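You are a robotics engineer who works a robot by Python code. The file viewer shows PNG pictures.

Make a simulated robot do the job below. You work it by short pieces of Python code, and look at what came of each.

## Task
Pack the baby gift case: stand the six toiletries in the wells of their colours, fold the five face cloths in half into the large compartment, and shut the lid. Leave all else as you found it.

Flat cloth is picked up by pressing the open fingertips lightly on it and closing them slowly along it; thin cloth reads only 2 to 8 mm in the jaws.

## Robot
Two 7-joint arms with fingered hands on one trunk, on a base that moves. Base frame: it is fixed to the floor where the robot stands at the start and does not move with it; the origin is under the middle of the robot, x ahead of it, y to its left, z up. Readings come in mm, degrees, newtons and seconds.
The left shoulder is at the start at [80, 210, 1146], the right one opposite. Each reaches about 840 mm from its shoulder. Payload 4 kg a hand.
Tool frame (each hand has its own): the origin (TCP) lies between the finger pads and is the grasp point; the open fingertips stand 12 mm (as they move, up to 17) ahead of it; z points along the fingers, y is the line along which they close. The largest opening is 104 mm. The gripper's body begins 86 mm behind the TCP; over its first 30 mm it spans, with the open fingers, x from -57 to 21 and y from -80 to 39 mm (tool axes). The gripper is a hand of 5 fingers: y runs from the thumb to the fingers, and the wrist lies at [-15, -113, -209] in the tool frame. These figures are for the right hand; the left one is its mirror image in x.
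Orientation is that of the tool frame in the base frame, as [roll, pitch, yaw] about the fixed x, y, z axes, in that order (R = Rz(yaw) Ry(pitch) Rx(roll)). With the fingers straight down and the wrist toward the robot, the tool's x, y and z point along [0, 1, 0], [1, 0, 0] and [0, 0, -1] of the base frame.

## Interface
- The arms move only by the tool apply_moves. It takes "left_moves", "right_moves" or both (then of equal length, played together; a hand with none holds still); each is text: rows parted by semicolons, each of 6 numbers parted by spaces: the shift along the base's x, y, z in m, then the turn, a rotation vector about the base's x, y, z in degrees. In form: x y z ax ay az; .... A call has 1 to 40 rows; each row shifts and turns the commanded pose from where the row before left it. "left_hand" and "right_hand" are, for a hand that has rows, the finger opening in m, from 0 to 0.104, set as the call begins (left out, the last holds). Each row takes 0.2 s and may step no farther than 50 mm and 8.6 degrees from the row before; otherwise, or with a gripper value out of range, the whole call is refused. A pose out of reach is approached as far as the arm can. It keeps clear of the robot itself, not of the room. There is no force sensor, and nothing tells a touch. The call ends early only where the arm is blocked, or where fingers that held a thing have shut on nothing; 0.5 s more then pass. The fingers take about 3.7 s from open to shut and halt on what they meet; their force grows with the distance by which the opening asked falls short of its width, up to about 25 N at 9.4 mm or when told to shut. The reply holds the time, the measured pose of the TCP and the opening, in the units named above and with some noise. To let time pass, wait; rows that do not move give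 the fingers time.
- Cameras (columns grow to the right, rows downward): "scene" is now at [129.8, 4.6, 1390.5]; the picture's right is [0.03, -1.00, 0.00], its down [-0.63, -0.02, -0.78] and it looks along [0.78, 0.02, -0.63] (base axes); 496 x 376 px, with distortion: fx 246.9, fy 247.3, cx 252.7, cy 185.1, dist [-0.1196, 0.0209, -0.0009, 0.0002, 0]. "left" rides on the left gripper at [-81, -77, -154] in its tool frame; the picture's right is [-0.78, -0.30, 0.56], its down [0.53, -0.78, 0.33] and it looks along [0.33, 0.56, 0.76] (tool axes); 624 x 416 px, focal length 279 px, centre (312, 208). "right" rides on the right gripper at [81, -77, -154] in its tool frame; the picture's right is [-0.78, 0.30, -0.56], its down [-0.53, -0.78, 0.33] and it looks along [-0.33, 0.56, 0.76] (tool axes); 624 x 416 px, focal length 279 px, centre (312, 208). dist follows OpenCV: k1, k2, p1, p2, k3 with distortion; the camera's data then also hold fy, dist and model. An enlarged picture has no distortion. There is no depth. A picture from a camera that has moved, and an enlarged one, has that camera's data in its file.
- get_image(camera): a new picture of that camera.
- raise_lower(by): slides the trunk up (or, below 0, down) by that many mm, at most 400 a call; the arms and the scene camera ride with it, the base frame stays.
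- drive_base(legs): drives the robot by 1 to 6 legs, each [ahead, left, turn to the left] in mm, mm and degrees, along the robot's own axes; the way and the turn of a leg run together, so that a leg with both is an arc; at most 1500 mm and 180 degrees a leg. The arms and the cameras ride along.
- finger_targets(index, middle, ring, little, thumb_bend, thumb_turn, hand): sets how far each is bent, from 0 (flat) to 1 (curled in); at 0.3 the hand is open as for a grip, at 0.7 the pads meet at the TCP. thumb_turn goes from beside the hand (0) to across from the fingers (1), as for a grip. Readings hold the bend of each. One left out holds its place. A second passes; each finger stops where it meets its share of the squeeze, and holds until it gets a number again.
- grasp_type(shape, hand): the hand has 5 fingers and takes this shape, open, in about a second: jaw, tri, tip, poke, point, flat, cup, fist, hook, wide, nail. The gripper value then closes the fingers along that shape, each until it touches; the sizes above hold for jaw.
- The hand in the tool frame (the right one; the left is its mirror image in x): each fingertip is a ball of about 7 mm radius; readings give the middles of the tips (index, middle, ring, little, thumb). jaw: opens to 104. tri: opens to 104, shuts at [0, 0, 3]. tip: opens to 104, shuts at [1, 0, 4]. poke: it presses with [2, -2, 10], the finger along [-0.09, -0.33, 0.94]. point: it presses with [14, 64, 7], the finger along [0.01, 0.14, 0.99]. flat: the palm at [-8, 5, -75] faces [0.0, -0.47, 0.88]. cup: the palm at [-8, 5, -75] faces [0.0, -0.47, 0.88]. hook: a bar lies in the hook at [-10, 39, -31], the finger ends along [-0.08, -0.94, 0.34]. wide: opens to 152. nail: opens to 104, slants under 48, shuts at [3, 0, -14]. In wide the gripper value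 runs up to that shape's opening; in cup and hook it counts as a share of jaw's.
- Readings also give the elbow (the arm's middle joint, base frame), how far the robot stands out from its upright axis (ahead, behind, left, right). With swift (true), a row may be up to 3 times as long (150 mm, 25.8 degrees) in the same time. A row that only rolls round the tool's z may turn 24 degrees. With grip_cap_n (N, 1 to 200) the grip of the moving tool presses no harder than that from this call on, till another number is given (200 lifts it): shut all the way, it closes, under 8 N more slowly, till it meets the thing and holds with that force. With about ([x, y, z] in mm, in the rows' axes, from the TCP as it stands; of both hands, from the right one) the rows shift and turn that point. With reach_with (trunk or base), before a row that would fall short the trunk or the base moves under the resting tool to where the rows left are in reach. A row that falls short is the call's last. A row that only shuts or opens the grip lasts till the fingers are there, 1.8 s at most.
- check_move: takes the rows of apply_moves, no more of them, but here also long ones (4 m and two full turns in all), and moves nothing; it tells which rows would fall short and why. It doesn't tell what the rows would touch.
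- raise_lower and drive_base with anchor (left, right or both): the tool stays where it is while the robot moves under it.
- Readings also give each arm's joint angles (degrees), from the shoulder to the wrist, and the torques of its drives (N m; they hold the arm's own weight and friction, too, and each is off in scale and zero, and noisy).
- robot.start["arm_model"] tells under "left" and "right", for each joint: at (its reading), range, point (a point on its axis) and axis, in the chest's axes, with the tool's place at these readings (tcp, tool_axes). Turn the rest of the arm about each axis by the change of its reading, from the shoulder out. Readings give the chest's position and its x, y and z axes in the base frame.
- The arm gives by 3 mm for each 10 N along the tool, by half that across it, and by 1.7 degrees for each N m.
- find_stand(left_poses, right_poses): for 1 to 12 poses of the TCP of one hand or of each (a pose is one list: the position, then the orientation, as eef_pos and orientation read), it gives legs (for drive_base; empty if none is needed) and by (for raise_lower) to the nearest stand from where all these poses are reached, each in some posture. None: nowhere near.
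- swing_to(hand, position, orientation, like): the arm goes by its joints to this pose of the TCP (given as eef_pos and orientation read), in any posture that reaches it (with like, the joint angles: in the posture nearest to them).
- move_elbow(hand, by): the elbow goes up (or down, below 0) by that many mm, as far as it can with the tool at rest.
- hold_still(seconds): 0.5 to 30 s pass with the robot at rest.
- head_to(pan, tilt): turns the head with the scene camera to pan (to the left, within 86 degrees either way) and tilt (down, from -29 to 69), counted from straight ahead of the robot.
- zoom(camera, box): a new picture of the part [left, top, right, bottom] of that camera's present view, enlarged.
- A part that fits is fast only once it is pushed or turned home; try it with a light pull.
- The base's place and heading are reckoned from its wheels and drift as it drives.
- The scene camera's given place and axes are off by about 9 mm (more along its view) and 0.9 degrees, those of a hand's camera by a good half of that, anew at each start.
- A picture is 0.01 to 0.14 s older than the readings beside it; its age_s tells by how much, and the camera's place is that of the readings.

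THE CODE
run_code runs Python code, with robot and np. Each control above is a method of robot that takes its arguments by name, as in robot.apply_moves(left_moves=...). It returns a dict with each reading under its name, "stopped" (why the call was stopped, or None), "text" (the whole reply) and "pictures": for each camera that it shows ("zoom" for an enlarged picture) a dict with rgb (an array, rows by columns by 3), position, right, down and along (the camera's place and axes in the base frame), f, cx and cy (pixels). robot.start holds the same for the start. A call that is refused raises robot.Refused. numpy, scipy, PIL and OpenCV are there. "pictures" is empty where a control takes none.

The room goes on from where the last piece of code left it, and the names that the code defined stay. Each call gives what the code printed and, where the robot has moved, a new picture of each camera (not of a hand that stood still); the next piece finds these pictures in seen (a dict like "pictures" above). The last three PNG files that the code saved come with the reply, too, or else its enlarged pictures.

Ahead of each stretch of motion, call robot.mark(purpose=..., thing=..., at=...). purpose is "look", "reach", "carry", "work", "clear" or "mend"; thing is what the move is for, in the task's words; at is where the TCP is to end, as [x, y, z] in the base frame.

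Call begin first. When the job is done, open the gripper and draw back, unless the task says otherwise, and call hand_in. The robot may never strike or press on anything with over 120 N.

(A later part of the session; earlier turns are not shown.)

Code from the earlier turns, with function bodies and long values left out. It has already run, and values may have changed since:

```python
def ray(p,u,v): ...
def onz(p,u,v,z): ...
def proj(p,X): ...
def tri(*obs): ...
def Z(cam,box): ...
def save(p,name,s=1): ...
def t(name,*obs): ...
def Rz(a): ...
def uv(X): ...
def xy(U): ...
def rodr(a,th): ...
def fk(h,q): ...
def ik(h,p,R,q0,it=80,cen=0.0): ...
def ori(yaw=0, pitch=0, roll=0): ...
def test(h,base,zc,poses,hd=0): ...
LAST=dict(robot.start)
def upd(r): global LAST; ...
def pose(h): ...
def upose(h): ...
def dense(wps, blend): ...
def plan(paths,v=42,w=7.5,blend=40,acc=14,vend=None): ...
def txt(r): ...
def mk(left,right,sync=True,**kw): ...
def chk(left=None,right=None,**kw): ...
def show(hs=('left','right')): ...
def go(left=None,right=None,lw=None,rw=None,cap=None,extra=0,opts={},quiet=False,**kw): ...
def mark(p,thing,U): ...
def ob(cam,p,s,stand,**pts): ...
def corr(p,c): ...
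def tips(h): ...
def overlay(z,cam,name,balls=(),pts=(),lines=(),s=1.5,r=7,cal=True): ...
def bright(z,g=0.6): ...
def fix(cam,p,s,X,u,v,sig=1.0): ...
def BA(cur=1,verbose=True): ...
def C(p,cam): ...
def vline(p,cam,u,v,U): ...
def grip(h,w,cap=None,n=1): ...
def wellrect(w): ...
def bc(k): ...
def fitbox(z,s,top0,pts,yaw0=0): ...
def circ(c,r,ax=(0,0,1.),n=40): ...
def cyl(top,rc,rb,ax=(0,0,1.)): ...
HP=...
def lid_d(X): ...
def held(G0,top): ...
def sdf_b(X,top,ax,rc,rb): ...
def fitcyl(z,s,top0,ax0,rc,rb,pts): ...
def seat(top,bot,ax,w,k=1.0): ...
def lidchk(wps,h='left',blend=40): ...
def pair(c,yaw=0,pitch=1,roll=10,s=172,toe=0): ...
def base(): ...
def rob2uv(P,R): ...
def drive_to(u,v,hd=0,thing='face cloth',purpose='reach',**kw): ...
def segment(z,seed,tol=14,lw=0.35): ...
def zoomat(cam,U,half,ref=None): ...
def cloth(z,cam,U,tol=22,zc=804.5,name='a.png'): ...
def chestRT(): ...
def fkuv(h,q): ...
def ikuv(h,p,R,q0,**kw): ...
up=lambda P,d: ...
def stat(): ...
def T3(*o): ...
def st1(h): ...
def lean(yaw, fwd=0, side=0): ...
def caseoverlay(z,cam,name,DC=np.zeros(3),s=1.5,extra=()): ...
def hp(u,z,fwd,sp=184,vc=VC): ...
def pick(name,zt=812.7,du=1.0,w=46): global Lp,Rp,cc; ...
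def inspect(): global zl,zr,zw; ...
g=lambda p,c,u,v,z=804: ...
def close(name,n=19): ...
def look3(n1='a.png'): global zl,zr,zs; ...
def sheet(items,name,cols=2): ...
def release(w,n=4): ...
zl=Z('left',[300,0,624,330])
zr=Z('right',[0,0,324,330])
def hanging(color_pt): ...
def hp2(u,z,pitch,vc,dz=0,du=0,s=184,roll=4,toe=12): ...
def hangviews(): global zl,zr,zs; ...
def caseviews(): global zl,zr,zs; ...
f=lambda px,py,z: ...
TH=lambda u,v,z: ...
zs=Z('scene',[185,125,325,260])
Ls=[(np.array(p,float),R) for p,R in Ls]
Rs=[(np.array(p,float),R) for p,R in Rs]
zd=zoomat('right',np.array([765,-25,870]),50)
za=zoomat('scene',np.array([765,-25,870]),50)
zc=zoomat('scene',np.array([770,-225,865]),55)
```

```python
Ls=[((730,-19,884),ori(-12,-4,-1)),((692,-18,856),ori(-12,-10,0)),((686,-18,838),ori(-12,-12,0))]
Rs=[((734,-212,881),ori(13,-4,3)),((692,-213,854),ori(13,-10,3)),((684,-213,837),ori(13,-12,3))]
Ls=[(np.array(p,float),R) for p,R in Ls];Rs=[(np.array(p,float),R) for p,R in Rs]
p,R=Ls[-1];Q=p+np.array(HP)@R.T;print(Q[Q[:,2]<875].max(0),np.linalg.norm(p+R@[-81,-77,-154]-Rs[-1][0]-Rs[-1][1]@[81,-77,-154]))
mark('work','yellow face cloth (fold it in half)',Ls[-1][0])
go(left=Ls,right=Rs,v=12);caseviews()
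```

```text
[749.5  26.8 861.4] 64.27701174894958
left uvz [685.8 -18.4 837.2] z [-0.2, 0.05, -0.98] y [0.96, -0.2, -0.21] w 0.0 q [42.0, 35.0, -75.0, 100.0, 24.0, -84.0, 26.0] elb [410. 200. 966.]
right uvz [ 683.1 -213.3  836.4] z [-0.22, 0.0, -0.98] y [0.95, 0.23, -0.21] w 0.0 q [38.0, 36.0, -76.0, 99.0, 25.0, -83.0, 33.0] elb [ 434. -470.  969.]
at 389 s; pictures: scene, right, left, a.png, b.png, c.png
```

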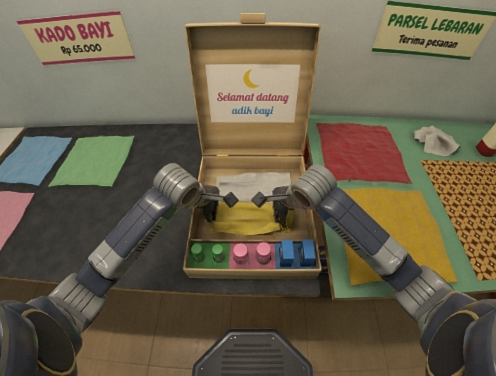

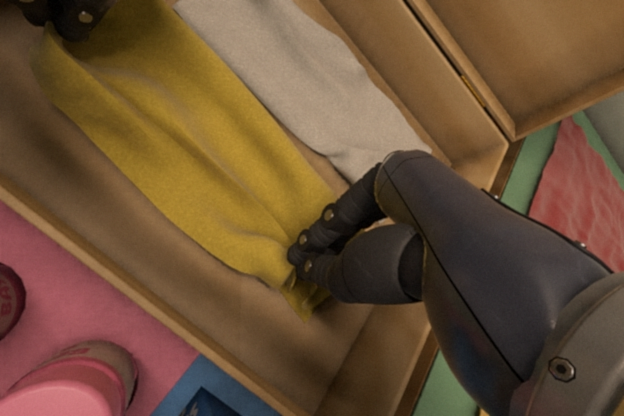

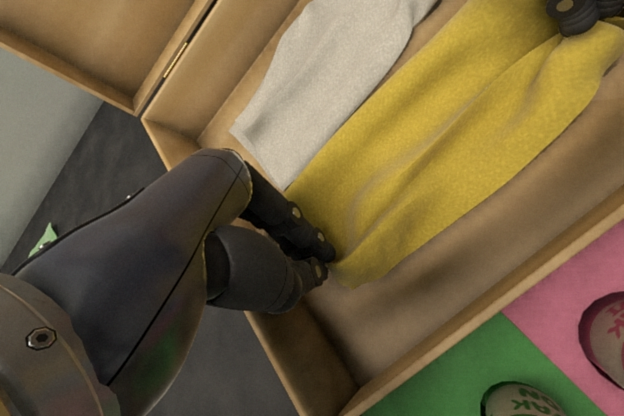

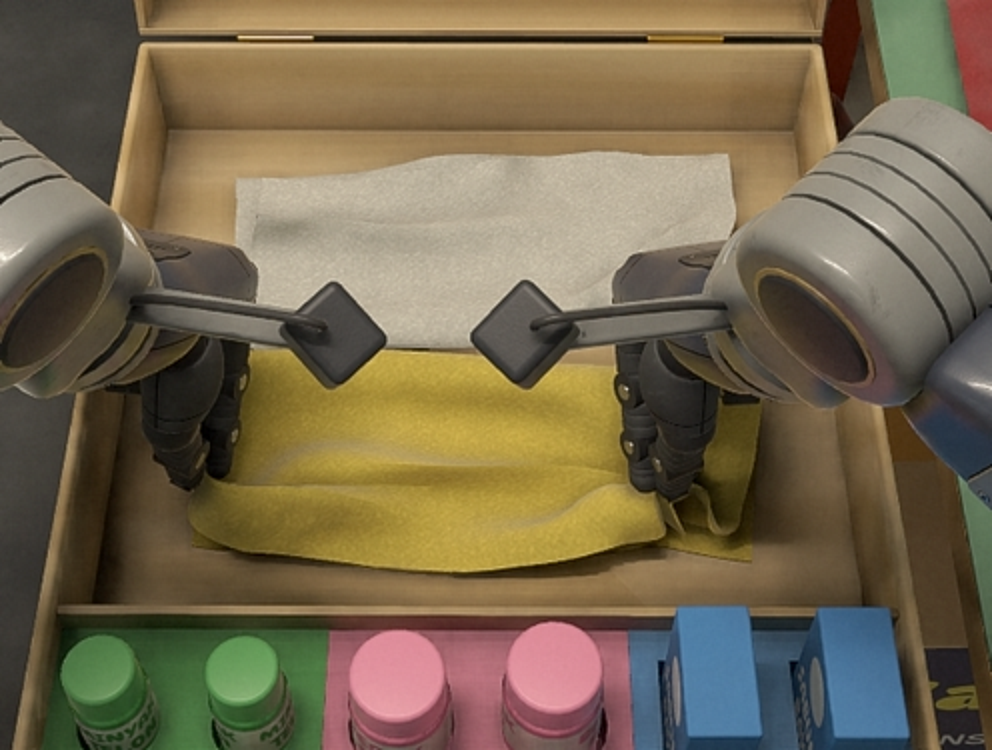

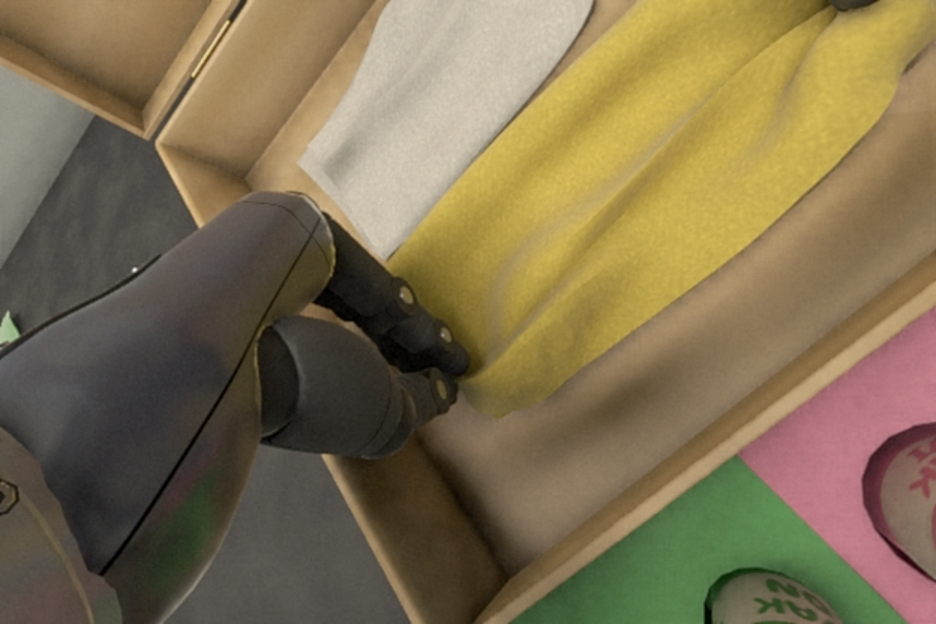

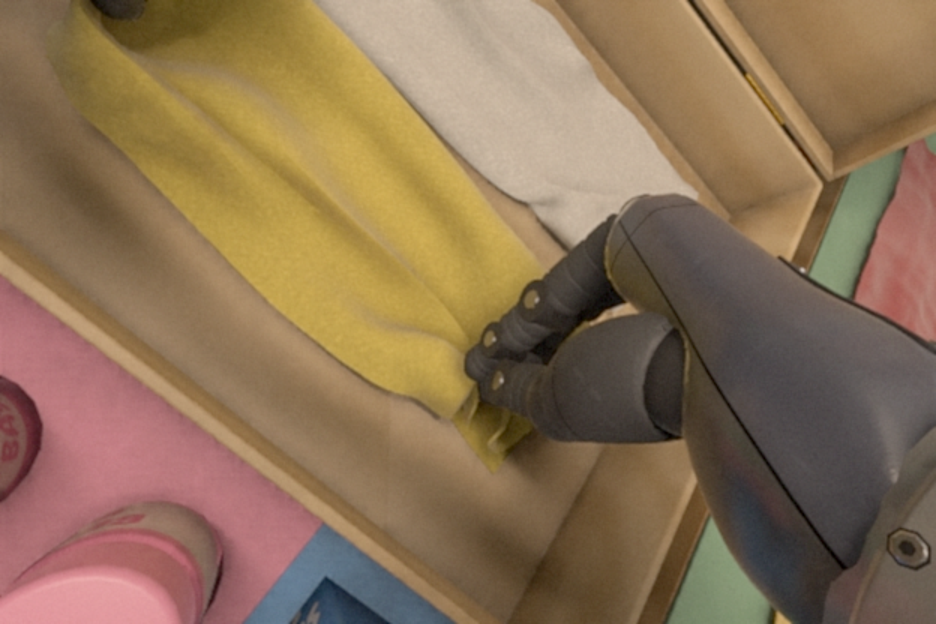

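```python
Lp=(np.array([691,-20,831.]),ori(-12,-10,0));Rp=(np.array([689,-216,831.]),ori(13,-10,3))
go(left=[Lp],right=[Rp],v=5,quiet=True)
mark('clear','yellow face cloth',Lp[0]+[0,0,28])
go(left=[up(Lp,[-4,0,0])],right=[up(Rp,[-4,0,0])],lw=30,rw=30,cap=200,v=2,extra=4,quiet=True,sync=False)
go(left=[up(Lp,[-2,0,28])],right=[up(Rp,[-2,0,28])],v=8,quiet=True,sync=False);caseviews()
```

```text
at 392 s; pictures: scene, right, left, a.png, b.png, c.png
```

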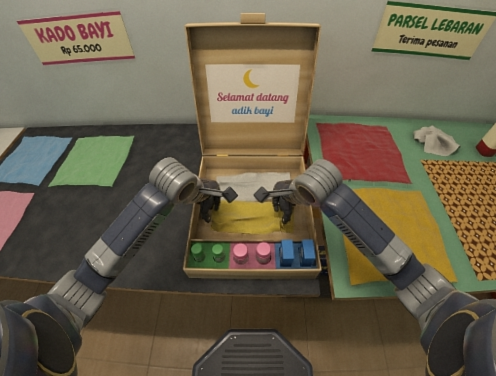

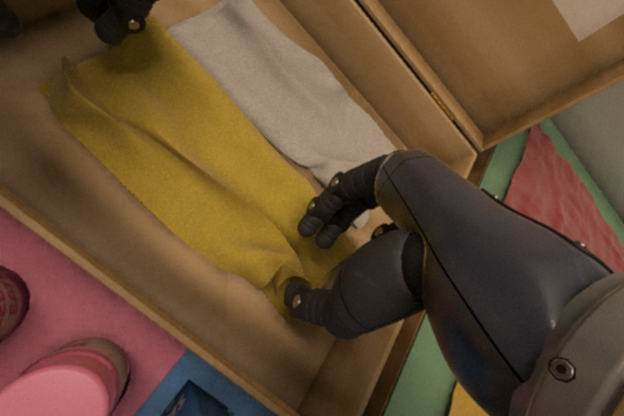

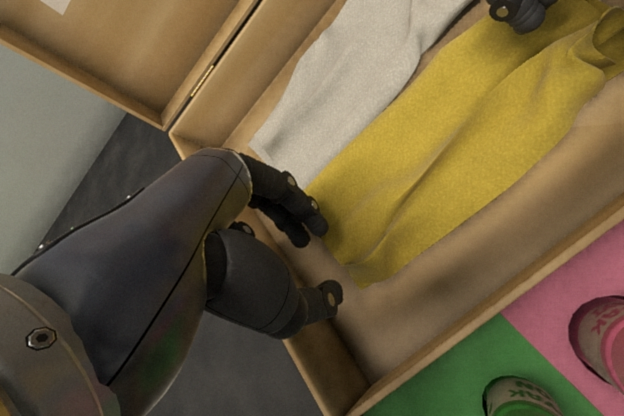

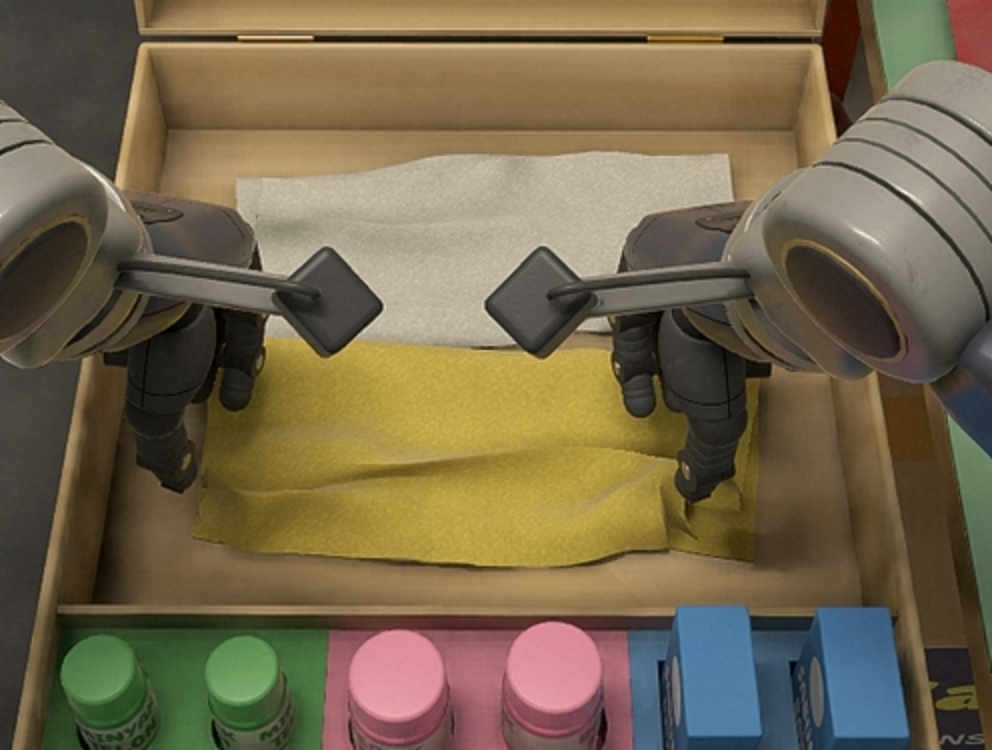

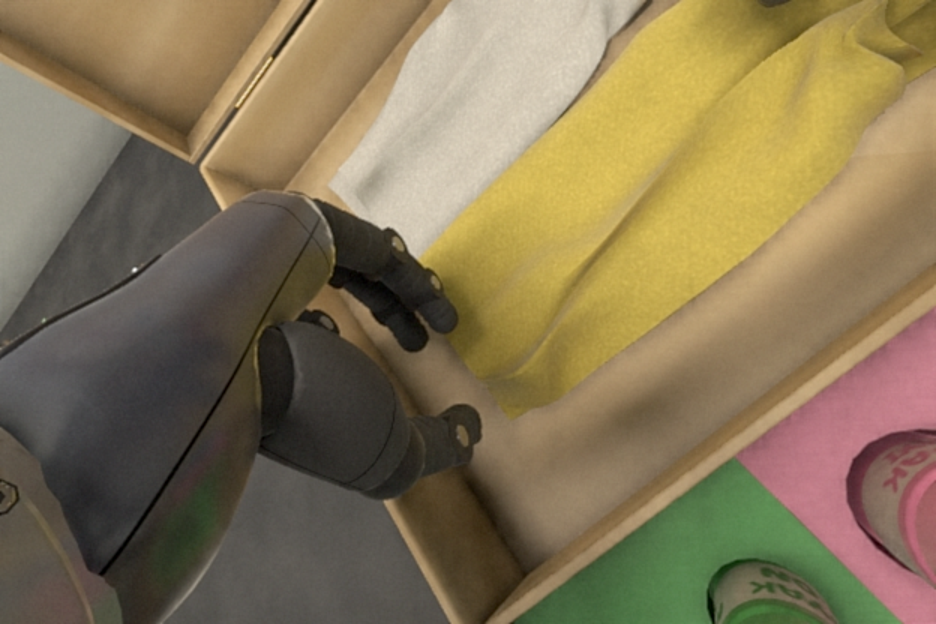

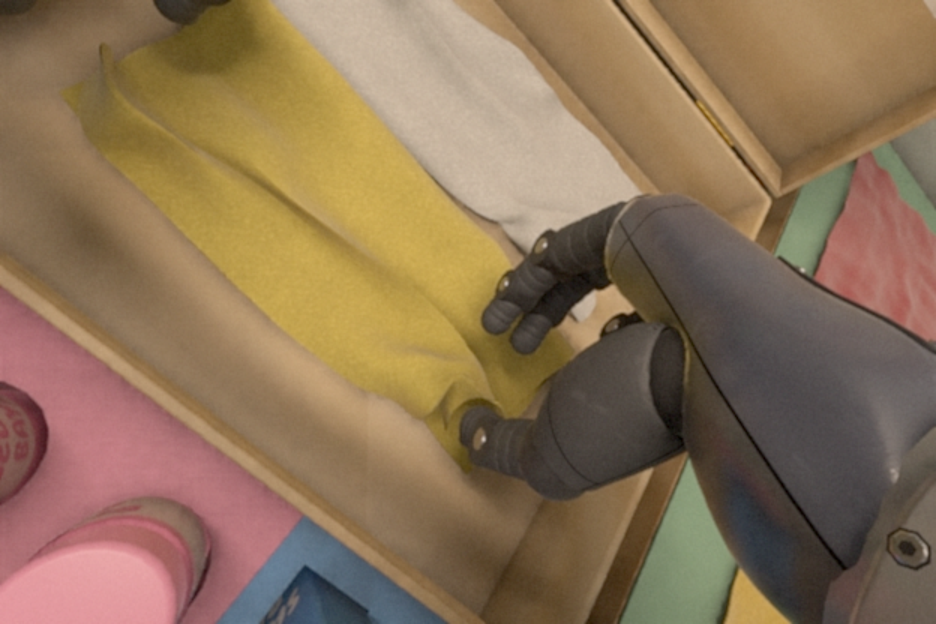

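```python
zd=zoomat('right',np.array([675,-25,815]),45);save(bright(zd,0.55),'a.png',1.6)
zb=zoomat('left',np.array([680,-215,815]),55);save(bright(zb,0.6),'b.png',1.6)
za=zoomat('scene',np.array([680,-225,815]),50);save(bright(za,0.65),'c.png',1.6)
```

```text
at 392 s; pictures: a.png, b.png, c.png
```

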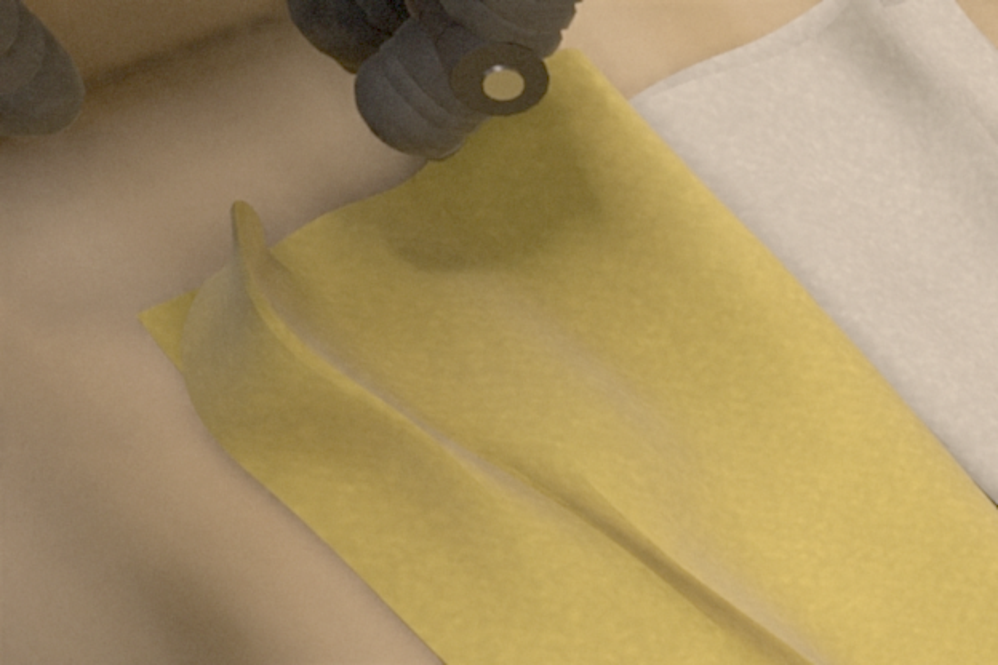

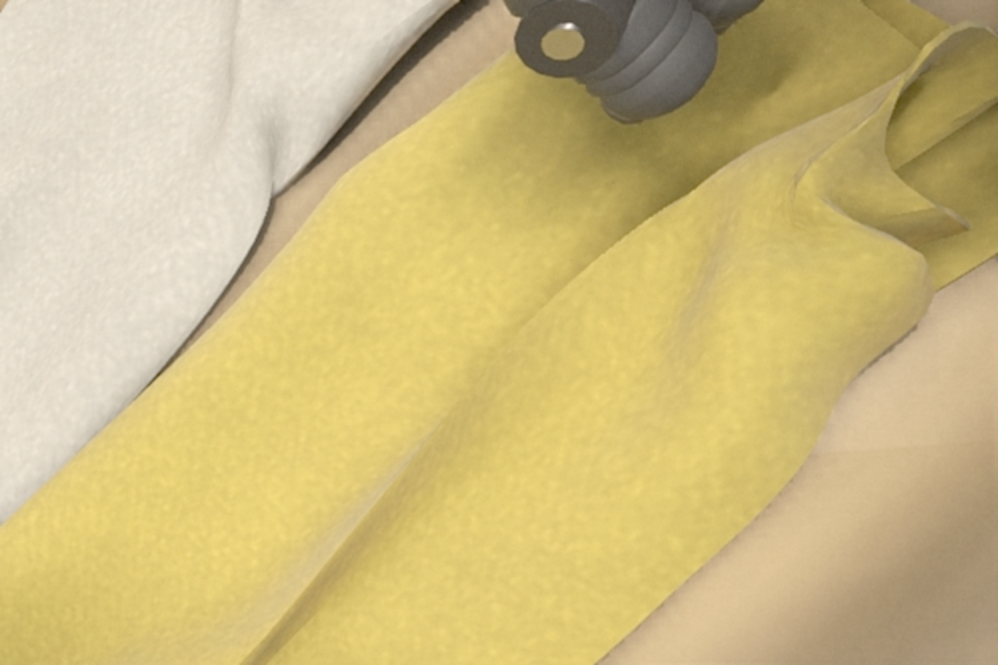

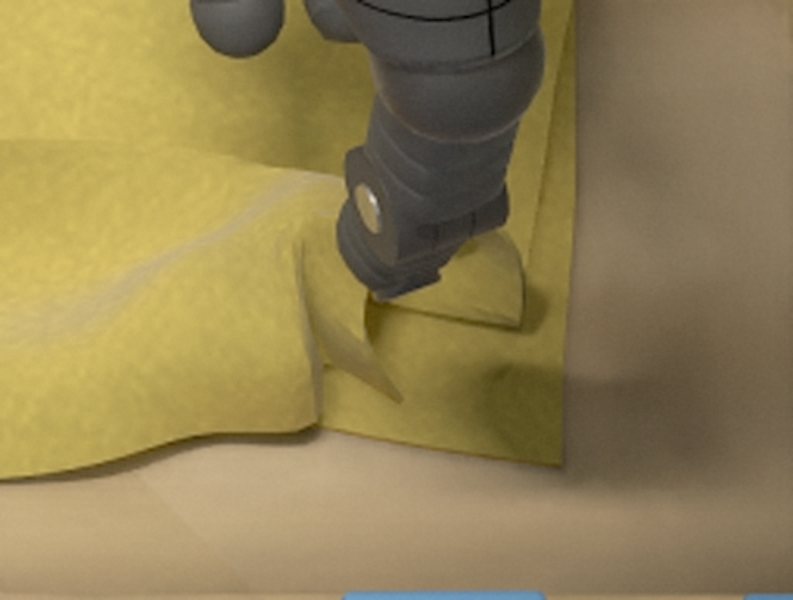

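```python
print('tip',T3((zb,'left',1.6,968,228),(za,'scene',1.6,402,403)))
print('pleat',T3((zb,'left',1.6,925,255),(za,'scene',1.6,320,395)),T3((zb,'left',1.6,797,190),(za,'scene',1.6,298,245)))
print('low',uv(onz(C(za,'scene'),562/1.6,467/1.6,807)),uv(onz(C(za,'scene'),521/1.6,326/1.6,811)))
print(LAST['right_fingertips'])
```

```text
tip (array([ 665.8, -227.7,  807.4]), [0.1, 0.1])
pleat (array([ 664.4, -215.5,  815.1]), [1.6, 1.6]) (array([ 684.9, -212.4,  822.6]), [1.2, 1.2])
low [ 655.7 -250.7  807. ] [ 676.8 -245.8  811. ]
[[8.8, 21.7, 2.7], [-8.7, 21.9, 4.9], [-25.3, -7.5, -55.9], [-36.9, -7.8, -61.7], [-0.3, -23.5, 3.5]]
at 392 s; pictures: none, as the robot has not moved
```

```python
print(robot.finger_targets.__doc__)
b=base()[0]
L,R=hp2(640,935,3,b[1]+8,s=200,roll=2,toe=7)
cl,cr=upose('left'),upose('right')
mark('reach','pink face cloth',np.array([637,753,935]))
go(left=[(cl[0]+[0,-3,55],ori(-10,-4,0)),L],right=[(cr[0]+[0,0,55],ori(10,-4,2)),R],lw=92,rw=92,v=20,quiet=True)
drive_to(224,742,0,'pink face cloth')
show()
zw=zoomat('scene',np.array([661,753,802]),165);save(bright(zw,0.9),'a.png',2)
```

```text
None
base (array([232.4, 692.4,   0. ]), -0.6999999999999993) None
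left uvz [650.6 781.6 935.6] z [0.05, -0.04, -1.0] y [0.99, -0.15, 0.06] w 94.0 q [49.0, 29.0, -80.0, 126.0, 10.0, -93.0, 37.0] elb [ 398. 1019.  952.]
right uvz [644.  581.7 934.8] z [0.05, 0.04, -1.0] y [0.99, 0.09, 0.05] w 92.7 q [51.0, 32.0, -83.0, 126.0, 11.0, -93.0, 40.0] elb [390. 345. 959.]
at 399 s; pictures: scene, right, left, a.png
```

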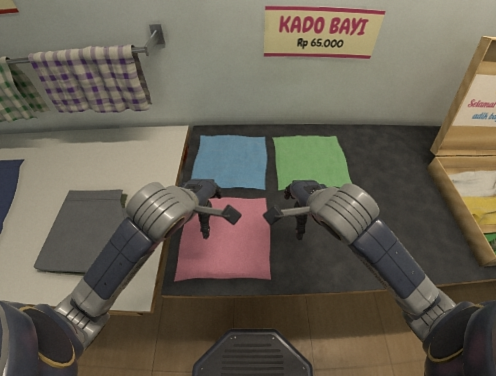

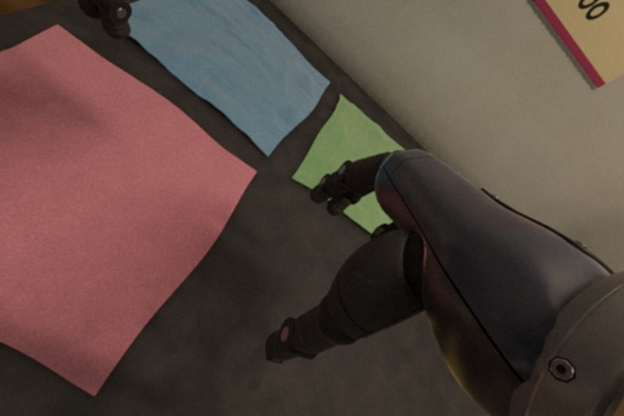

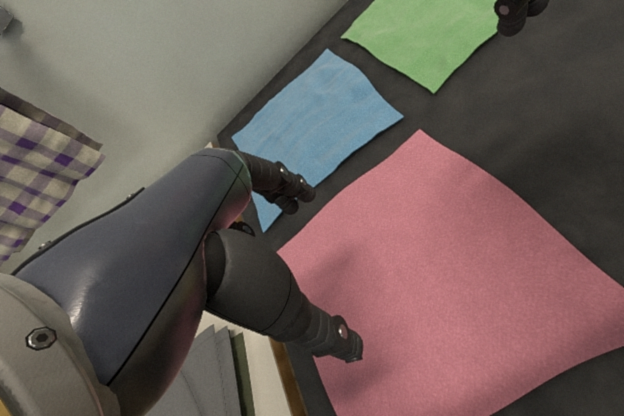

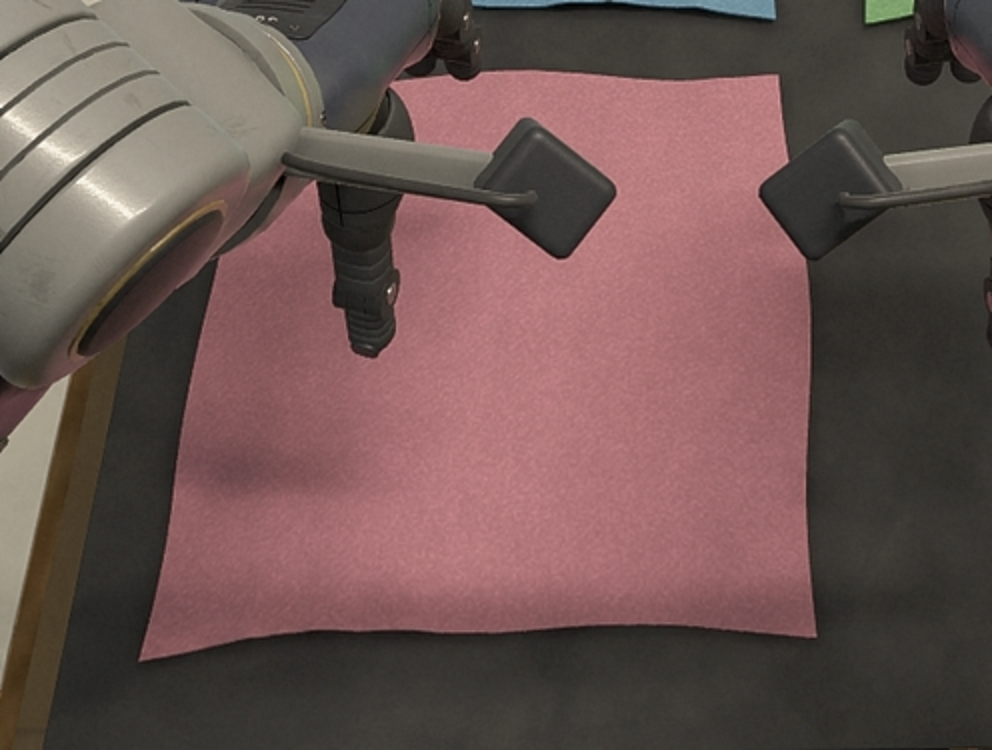

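```python
print(LAST['text'][:400],'...',LAST['text'][-600:])
for nm,px,py in [('NL',139,661),('NR',817,637),('FR',778,74),('near mid',480,633),('near v+',250,636),('near v-',720,629),('far',500,70),('far v-',700,78),('right mid',812,330),('left mid',200,340)]:
    print(nm,uv(onz(C(zw,'scene'),px/2,py/2,804.5)).round(1))
sr=seen['right'];sl=seen['left']
print('R cam FL',uv(onz(C(sr,'right'),58,25,804.5)),'FR',uv(onz(C(sr,'right'),257,172,804.5)),'NR',uv(onz(C(sr,'right'),96,395,804.5)))
print('L cam FR',uv(onz(C(sl,'left'),419,129,804.5)),'FL',uv(onz(C(sl,'left'),277,251,804.5)))
```

```text
t: 398.6
left_eef_pos: [315.5, 966.8, 935.6]
left_orientation: [176.8, 2.0, 103.1]
left_width: 94.0
left_shape: tri
left_bend: [0.35, 0.35, 0.95, 0.96, 0.33, 0.98]
left_fingertips: [[-8.2, 53.2, 3.7], [9.5, 52.4, 4.0], [24.9, -6.9, -55.9], [37.4, -8.1, -61.7], [-0.1, -54.0, 3.4]]
left_joint angles: [48.6, 29.2, -79.9, 125.6, 10.1, -92.9, 36.7]
left_joint torques: [0.47, 4.19, 3.75, 3.31, -0.57, 0. ... 34, 0.95, 0.96, 0.34, 0.98]
right_fingertips: [[9.0, 53.3, 3.5], [-8.5, 52.5, 4.0], [-25.3, -7.5, -55.9], [-36.9, -7.8, -61.7], [-0.1, -53.9, 2.7]]
right_joint angles: [51.1, 31.6, -83.2, 126.4, 11.0, -93.3, 40.4]
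right_joint torques: [0.42, 5.07, 2.62, 5.08, -0.49, 0.4, -0.01]
right_elbow: [235.0, 465.0, 959.0]
trunk travel left (down, up): [-590.0, 250.0]
robot x, y, heading: [-40.1, 729.2, 21.0]
stands out: [490.0, 270.0, 400.0, 420.0]
chest position: [-36.6, 728.2, 1215.2]
chest axes: [[0.9341, 0.3569, -0.0019], [-0.3569, 0.9341, 0.0008], [0.0021, -0.0001, 1.0]]
head pan, tilt: [0.0, 52.0]
NL [526.7 887.2 804.5]
NR [531.1 637.8 804.5]
FR [784.2 640.3 804.5]
near mid [534.6 762.6 804.5]
near v+ [535.  847.7 804.5]
near v- [534.6 673.6 804.5]
far [788.7 768.9 804.5]
far v- [782.6 676.4 804.5]
right mid [654.9 632.3 804.5]
left mid [654.8 885.8 804.5]
R cam FL [778.3 888.  804.5] FR [783.3 640.3 804.5] NR [533.5 638.2 804.5]
L cam FR [785.2 640.1 804.5] FL [781.3 880.2 804.5]
at 399 s; pictures: none, as the robot has not moved
```

```python
def ft(h,**k):
    r=upd(robot.finger_targets(hand=h,**k));print(h,'t',r['t'],r['stopped'],r[h+'_bend'],np.array(r[h+'_fingertips'])[[0,1,4]].tolist());return r
Lp,Rp=hp2(635.5,811.0,0.3,760,du=-1,s=196,roll=1,toe=7)
mark('reach','pink face cloth',Lp[0])
for h in('left','right'): ft(h,thumb_bend=0.69,index=0.33,middle=0.33)
go(left=[up(Lp,[0,0,25]),Lp],right=[up(Rp,[0,0,25]),Rp],v=22,vend=3,extra=1);stat()
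print([uv(t).round(1) for t in tips('left')[[0,1,4]]],[uv(t).round(1) for t in tips('right')[[0,1,4]]])
def pv(U=None):
    global zw,zl,zr
    U=(Lp[0]+Rp[0])/2 if U is None else U
    zw=zoomat('scene',U+[20,0,0],165);save(bright(zw,0.9),'a.png',2)
    zl=Z('left',[250,60,624,400]);zr=Z('right',[0,60,374,400]);save(bright(zl,0.7),'b.png',1.5);save(bright(zr,0.6),'c.png',1.5)
pv()
```

```text
left t 399.4 None [0.33, 0.33, 0.95, 0.96, 0.69, 0.99] [[-6.0, 54.5, 4.0], [9.7, 55.5, 3.6], [-3.7, -13.0, 3.1]]
right t 400.5 None [0.33, 0.33, 0.95, 0.96, 0.7, 0.99] [[6.5, 54.4, 3.9], [-10.3, 54.9, 3.7], [4.8, -10.7, 2.8]]
left uvz [634.4 858.  812.7] z [0.0, -0.02, -1.0] y [0.99, -0.12, 0.01] w 49.6 q [90.0, 38.0, -121.0, 116.0, 11.0, -62.0, 38.0] elb [ 302. 1093.  984.]
right uvz [635.8 662.6 812.8] z [0.01, 0.02, -1.0] y [0.99, 0.12, 0.01] w 48.1 q [47.0, 22.0, -99.0, 107.0, -6.0, -77.0, 51.0] elb [373. 382. 938.]
left cmd-z 811.0 z 812.7 w 49.6 tips z [809.2 809.3 809.1] tq [0.14, 2.72, 4.52, 2.71, -0.43, 0.52, -0.04]
right cmd-z 811.0 z 812.8 w 48.1 tips z [808.7 809.5 809.8] tq [-0.18, 3.24, 2.44, 4.88, -0.38, 0.03, -0.05]
[array([687.8, 845.3, 809.2]), array([690.7, 860.7, 809.3]), array([624. , 853.9, 809.1])] [array([687.1, 675.3, 808.7]), array([691.6, 659.1, 809.5]), array([625.5, 665.1, 809.8])]
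at 403 s; pictures: scene, right, left, a.png, b.png, c.png
```

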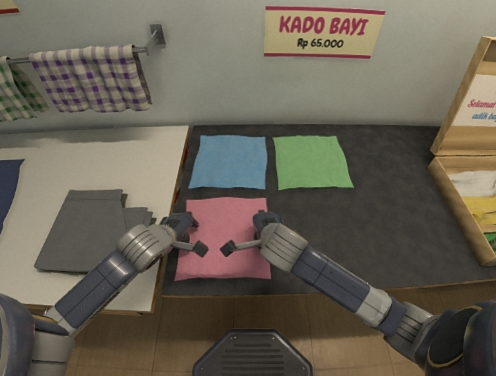

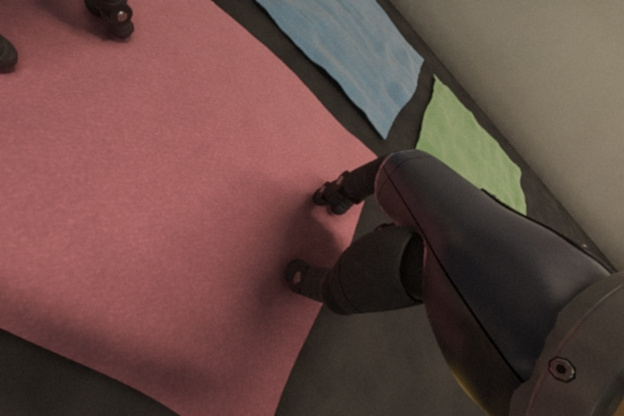

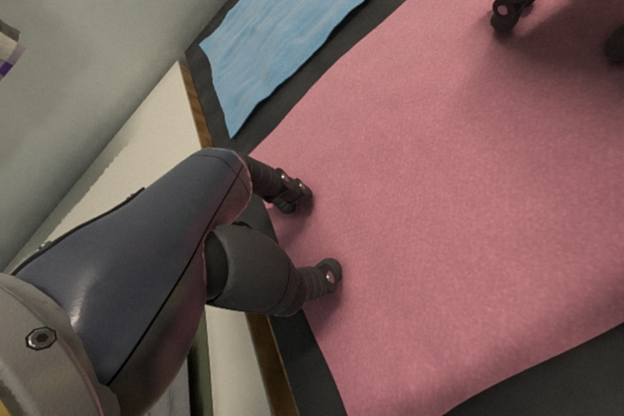

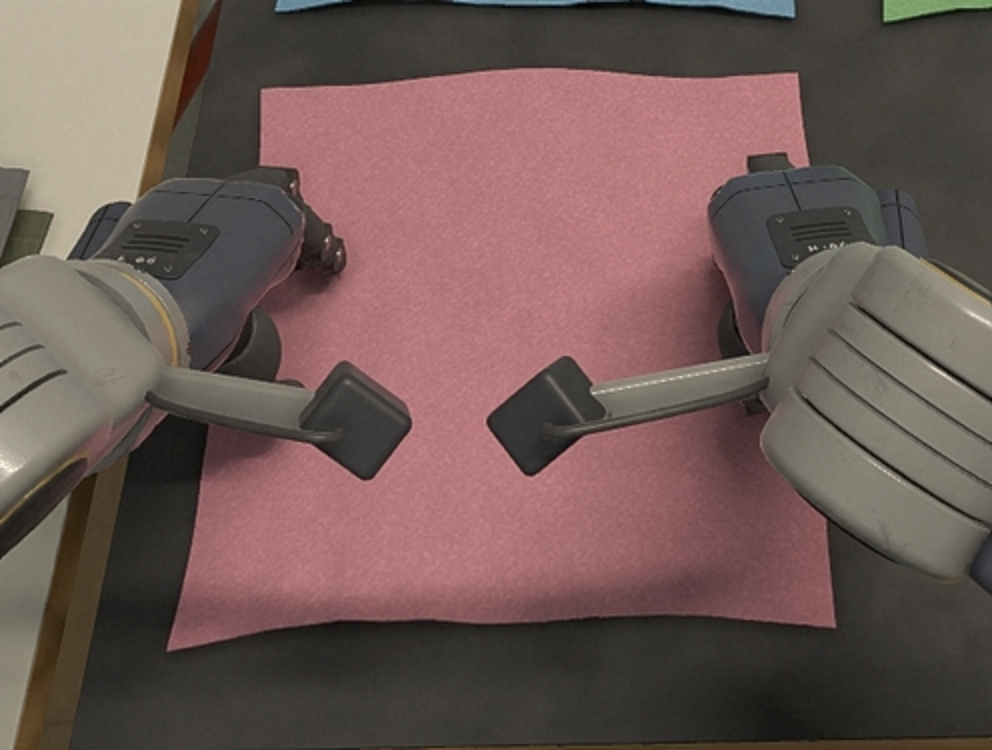

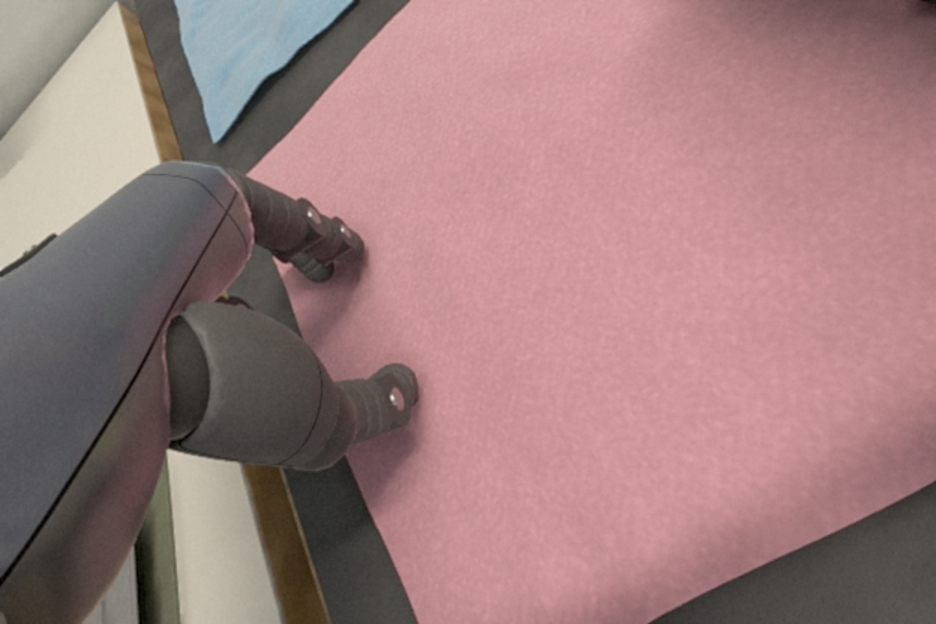

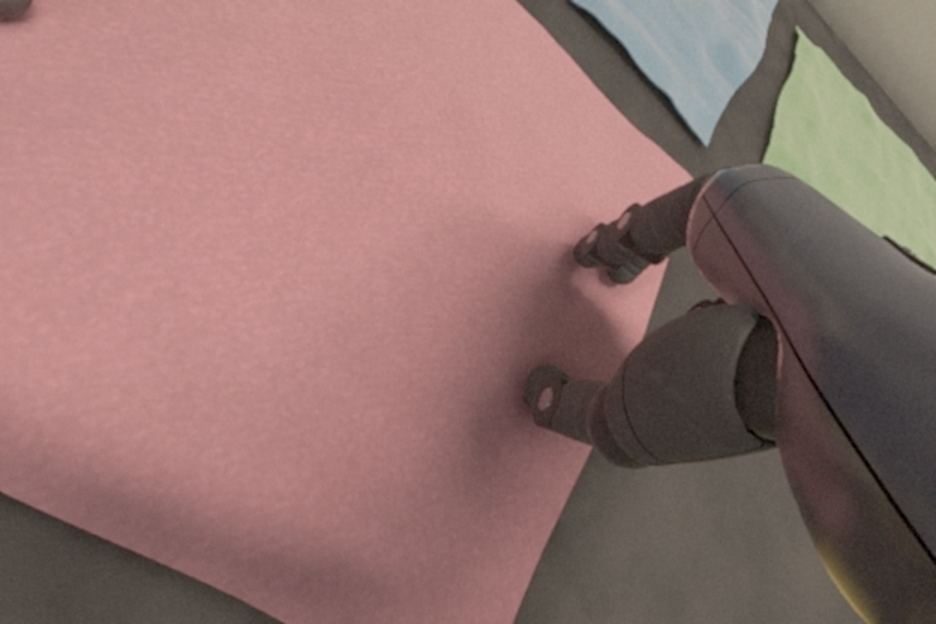

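```python
mark('work','pink face cloth (pinch its middle line)',Lp[0])
for h in('left','right'): ft(h,index=0.48,middle=0.48)
stat();pv()
```

```text
left t 404.5 None [0.4, 0.46, 0.95, 0.96, 0.69, 0.99] [[-7.3, 44.3, 4.8], [11.5, 39.3, 4.3], [-4.5, -11.2, 3.0]]
right t 405.8 None [0.35, 0.47, 0.95, 0.96, 0.69, 0.99] [[7.5, 52.2, 3.8], [-10.9, 37.2, 4.9], [4.4, -10.2, 3.1]]
left cmd-z 811.0 z 812.9 w 31.7 tips z [809.3 809.1 809.9] tq [0.86, 3.32, 3.36, 2.8, -0.21, 0.15, 0.06]
right cmd-z 811.0 z 812.8 w 47.3 tips z [809.7 808.1 809.7] tq [0.06, 3.35, 1.96, 5.09, -0.34, 0.08, 0.02]
at 406 s; pictures: scene, left, a.png, b.png, c.png
```

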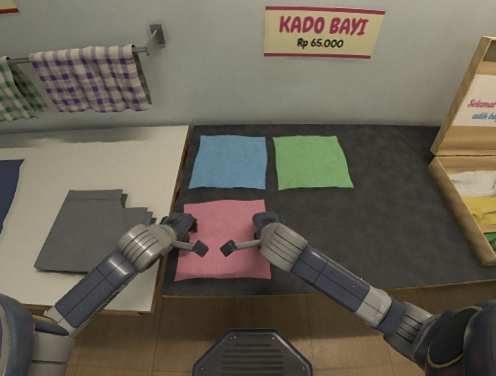

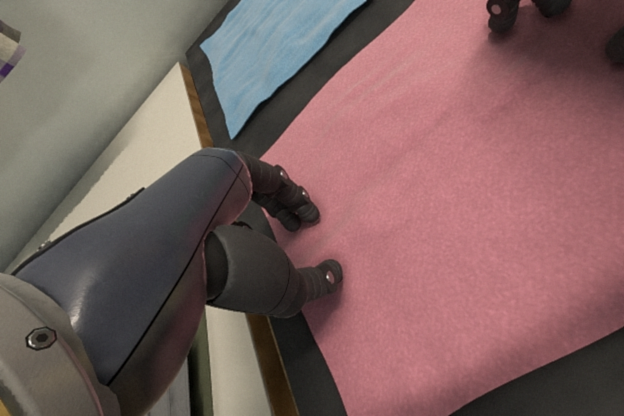

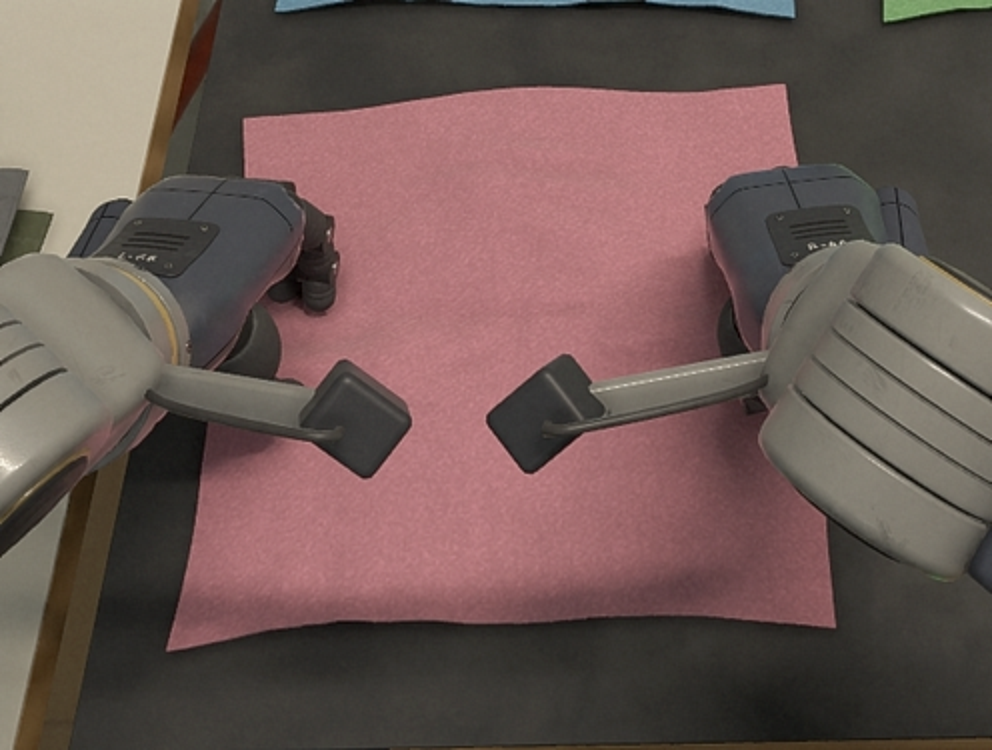

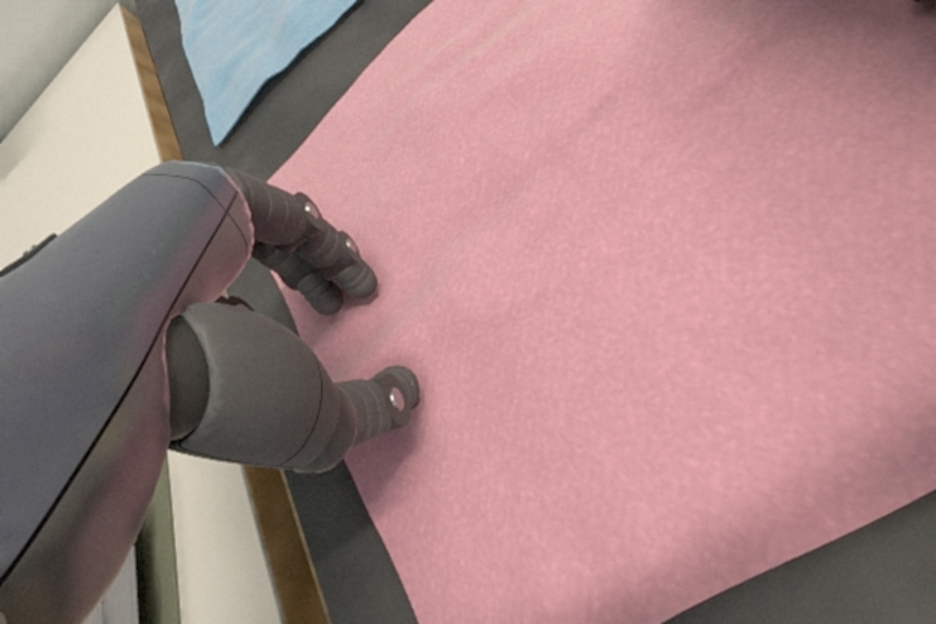

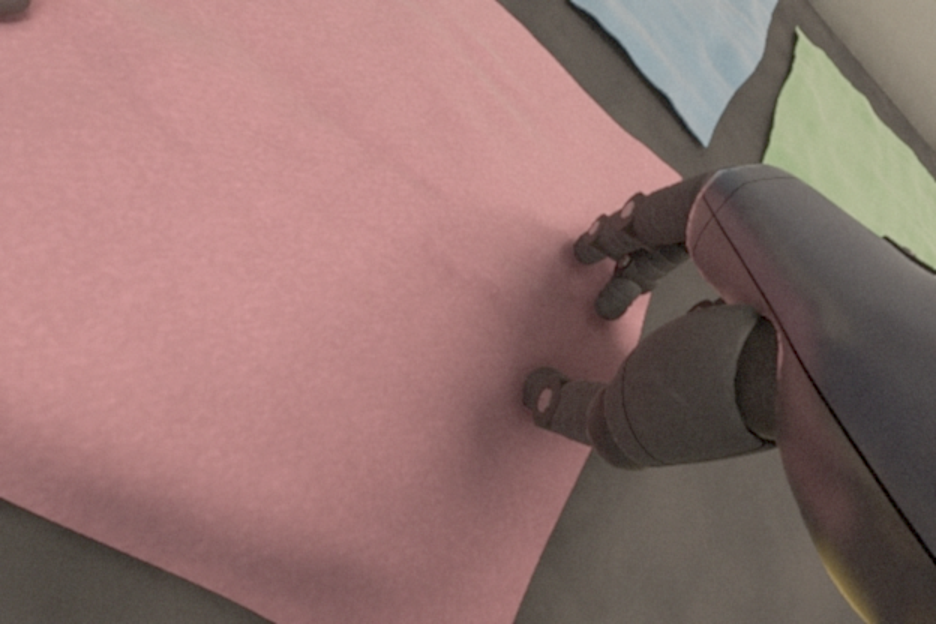

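```python
Lp=up(Lp,[0,0,0.6]);Rp=up(Rp,[0,0,0.7])
go(left=[Lp],right=[Rp],v=4,quiet=True,sync=False)
for h in('right','left'): ft(h,index=0.58,middle=0.58)
stat();pv()
```

```text
right t 407.4 None [0.57, 0.55, 0.95, 0.96, 0.69, 0.99] [[6.3, 23.7, 4.7], [-10.7, 26.3, 4.0], [4.4, -10.2, 3.1]]
left t 408.3 None [0.57, 0.56, 0.95, 0.96, 0.69, 0.99] [[-6.1, 24.1, 2.8], [11.0, 25.4, 4.1], [-4.9, -9.8, 3.1]]
left cmd-z 811.6 z 812.6 w 18.6 tips z [810.1 808.5 809.5] tq [0.39, 3.02, 4.27, 2.98, -0.25, 0.24, -0.02]
right cmd-z 811.7 z 812.9 w 19.2 tips z [808.6 809.  809.8] tq [-0.13, 2.98, 1.73, 4.96, -0.12, -0.1, 0.04]
at 408 s; pictures: scene, right, left, a.png, b.png, c.png
```

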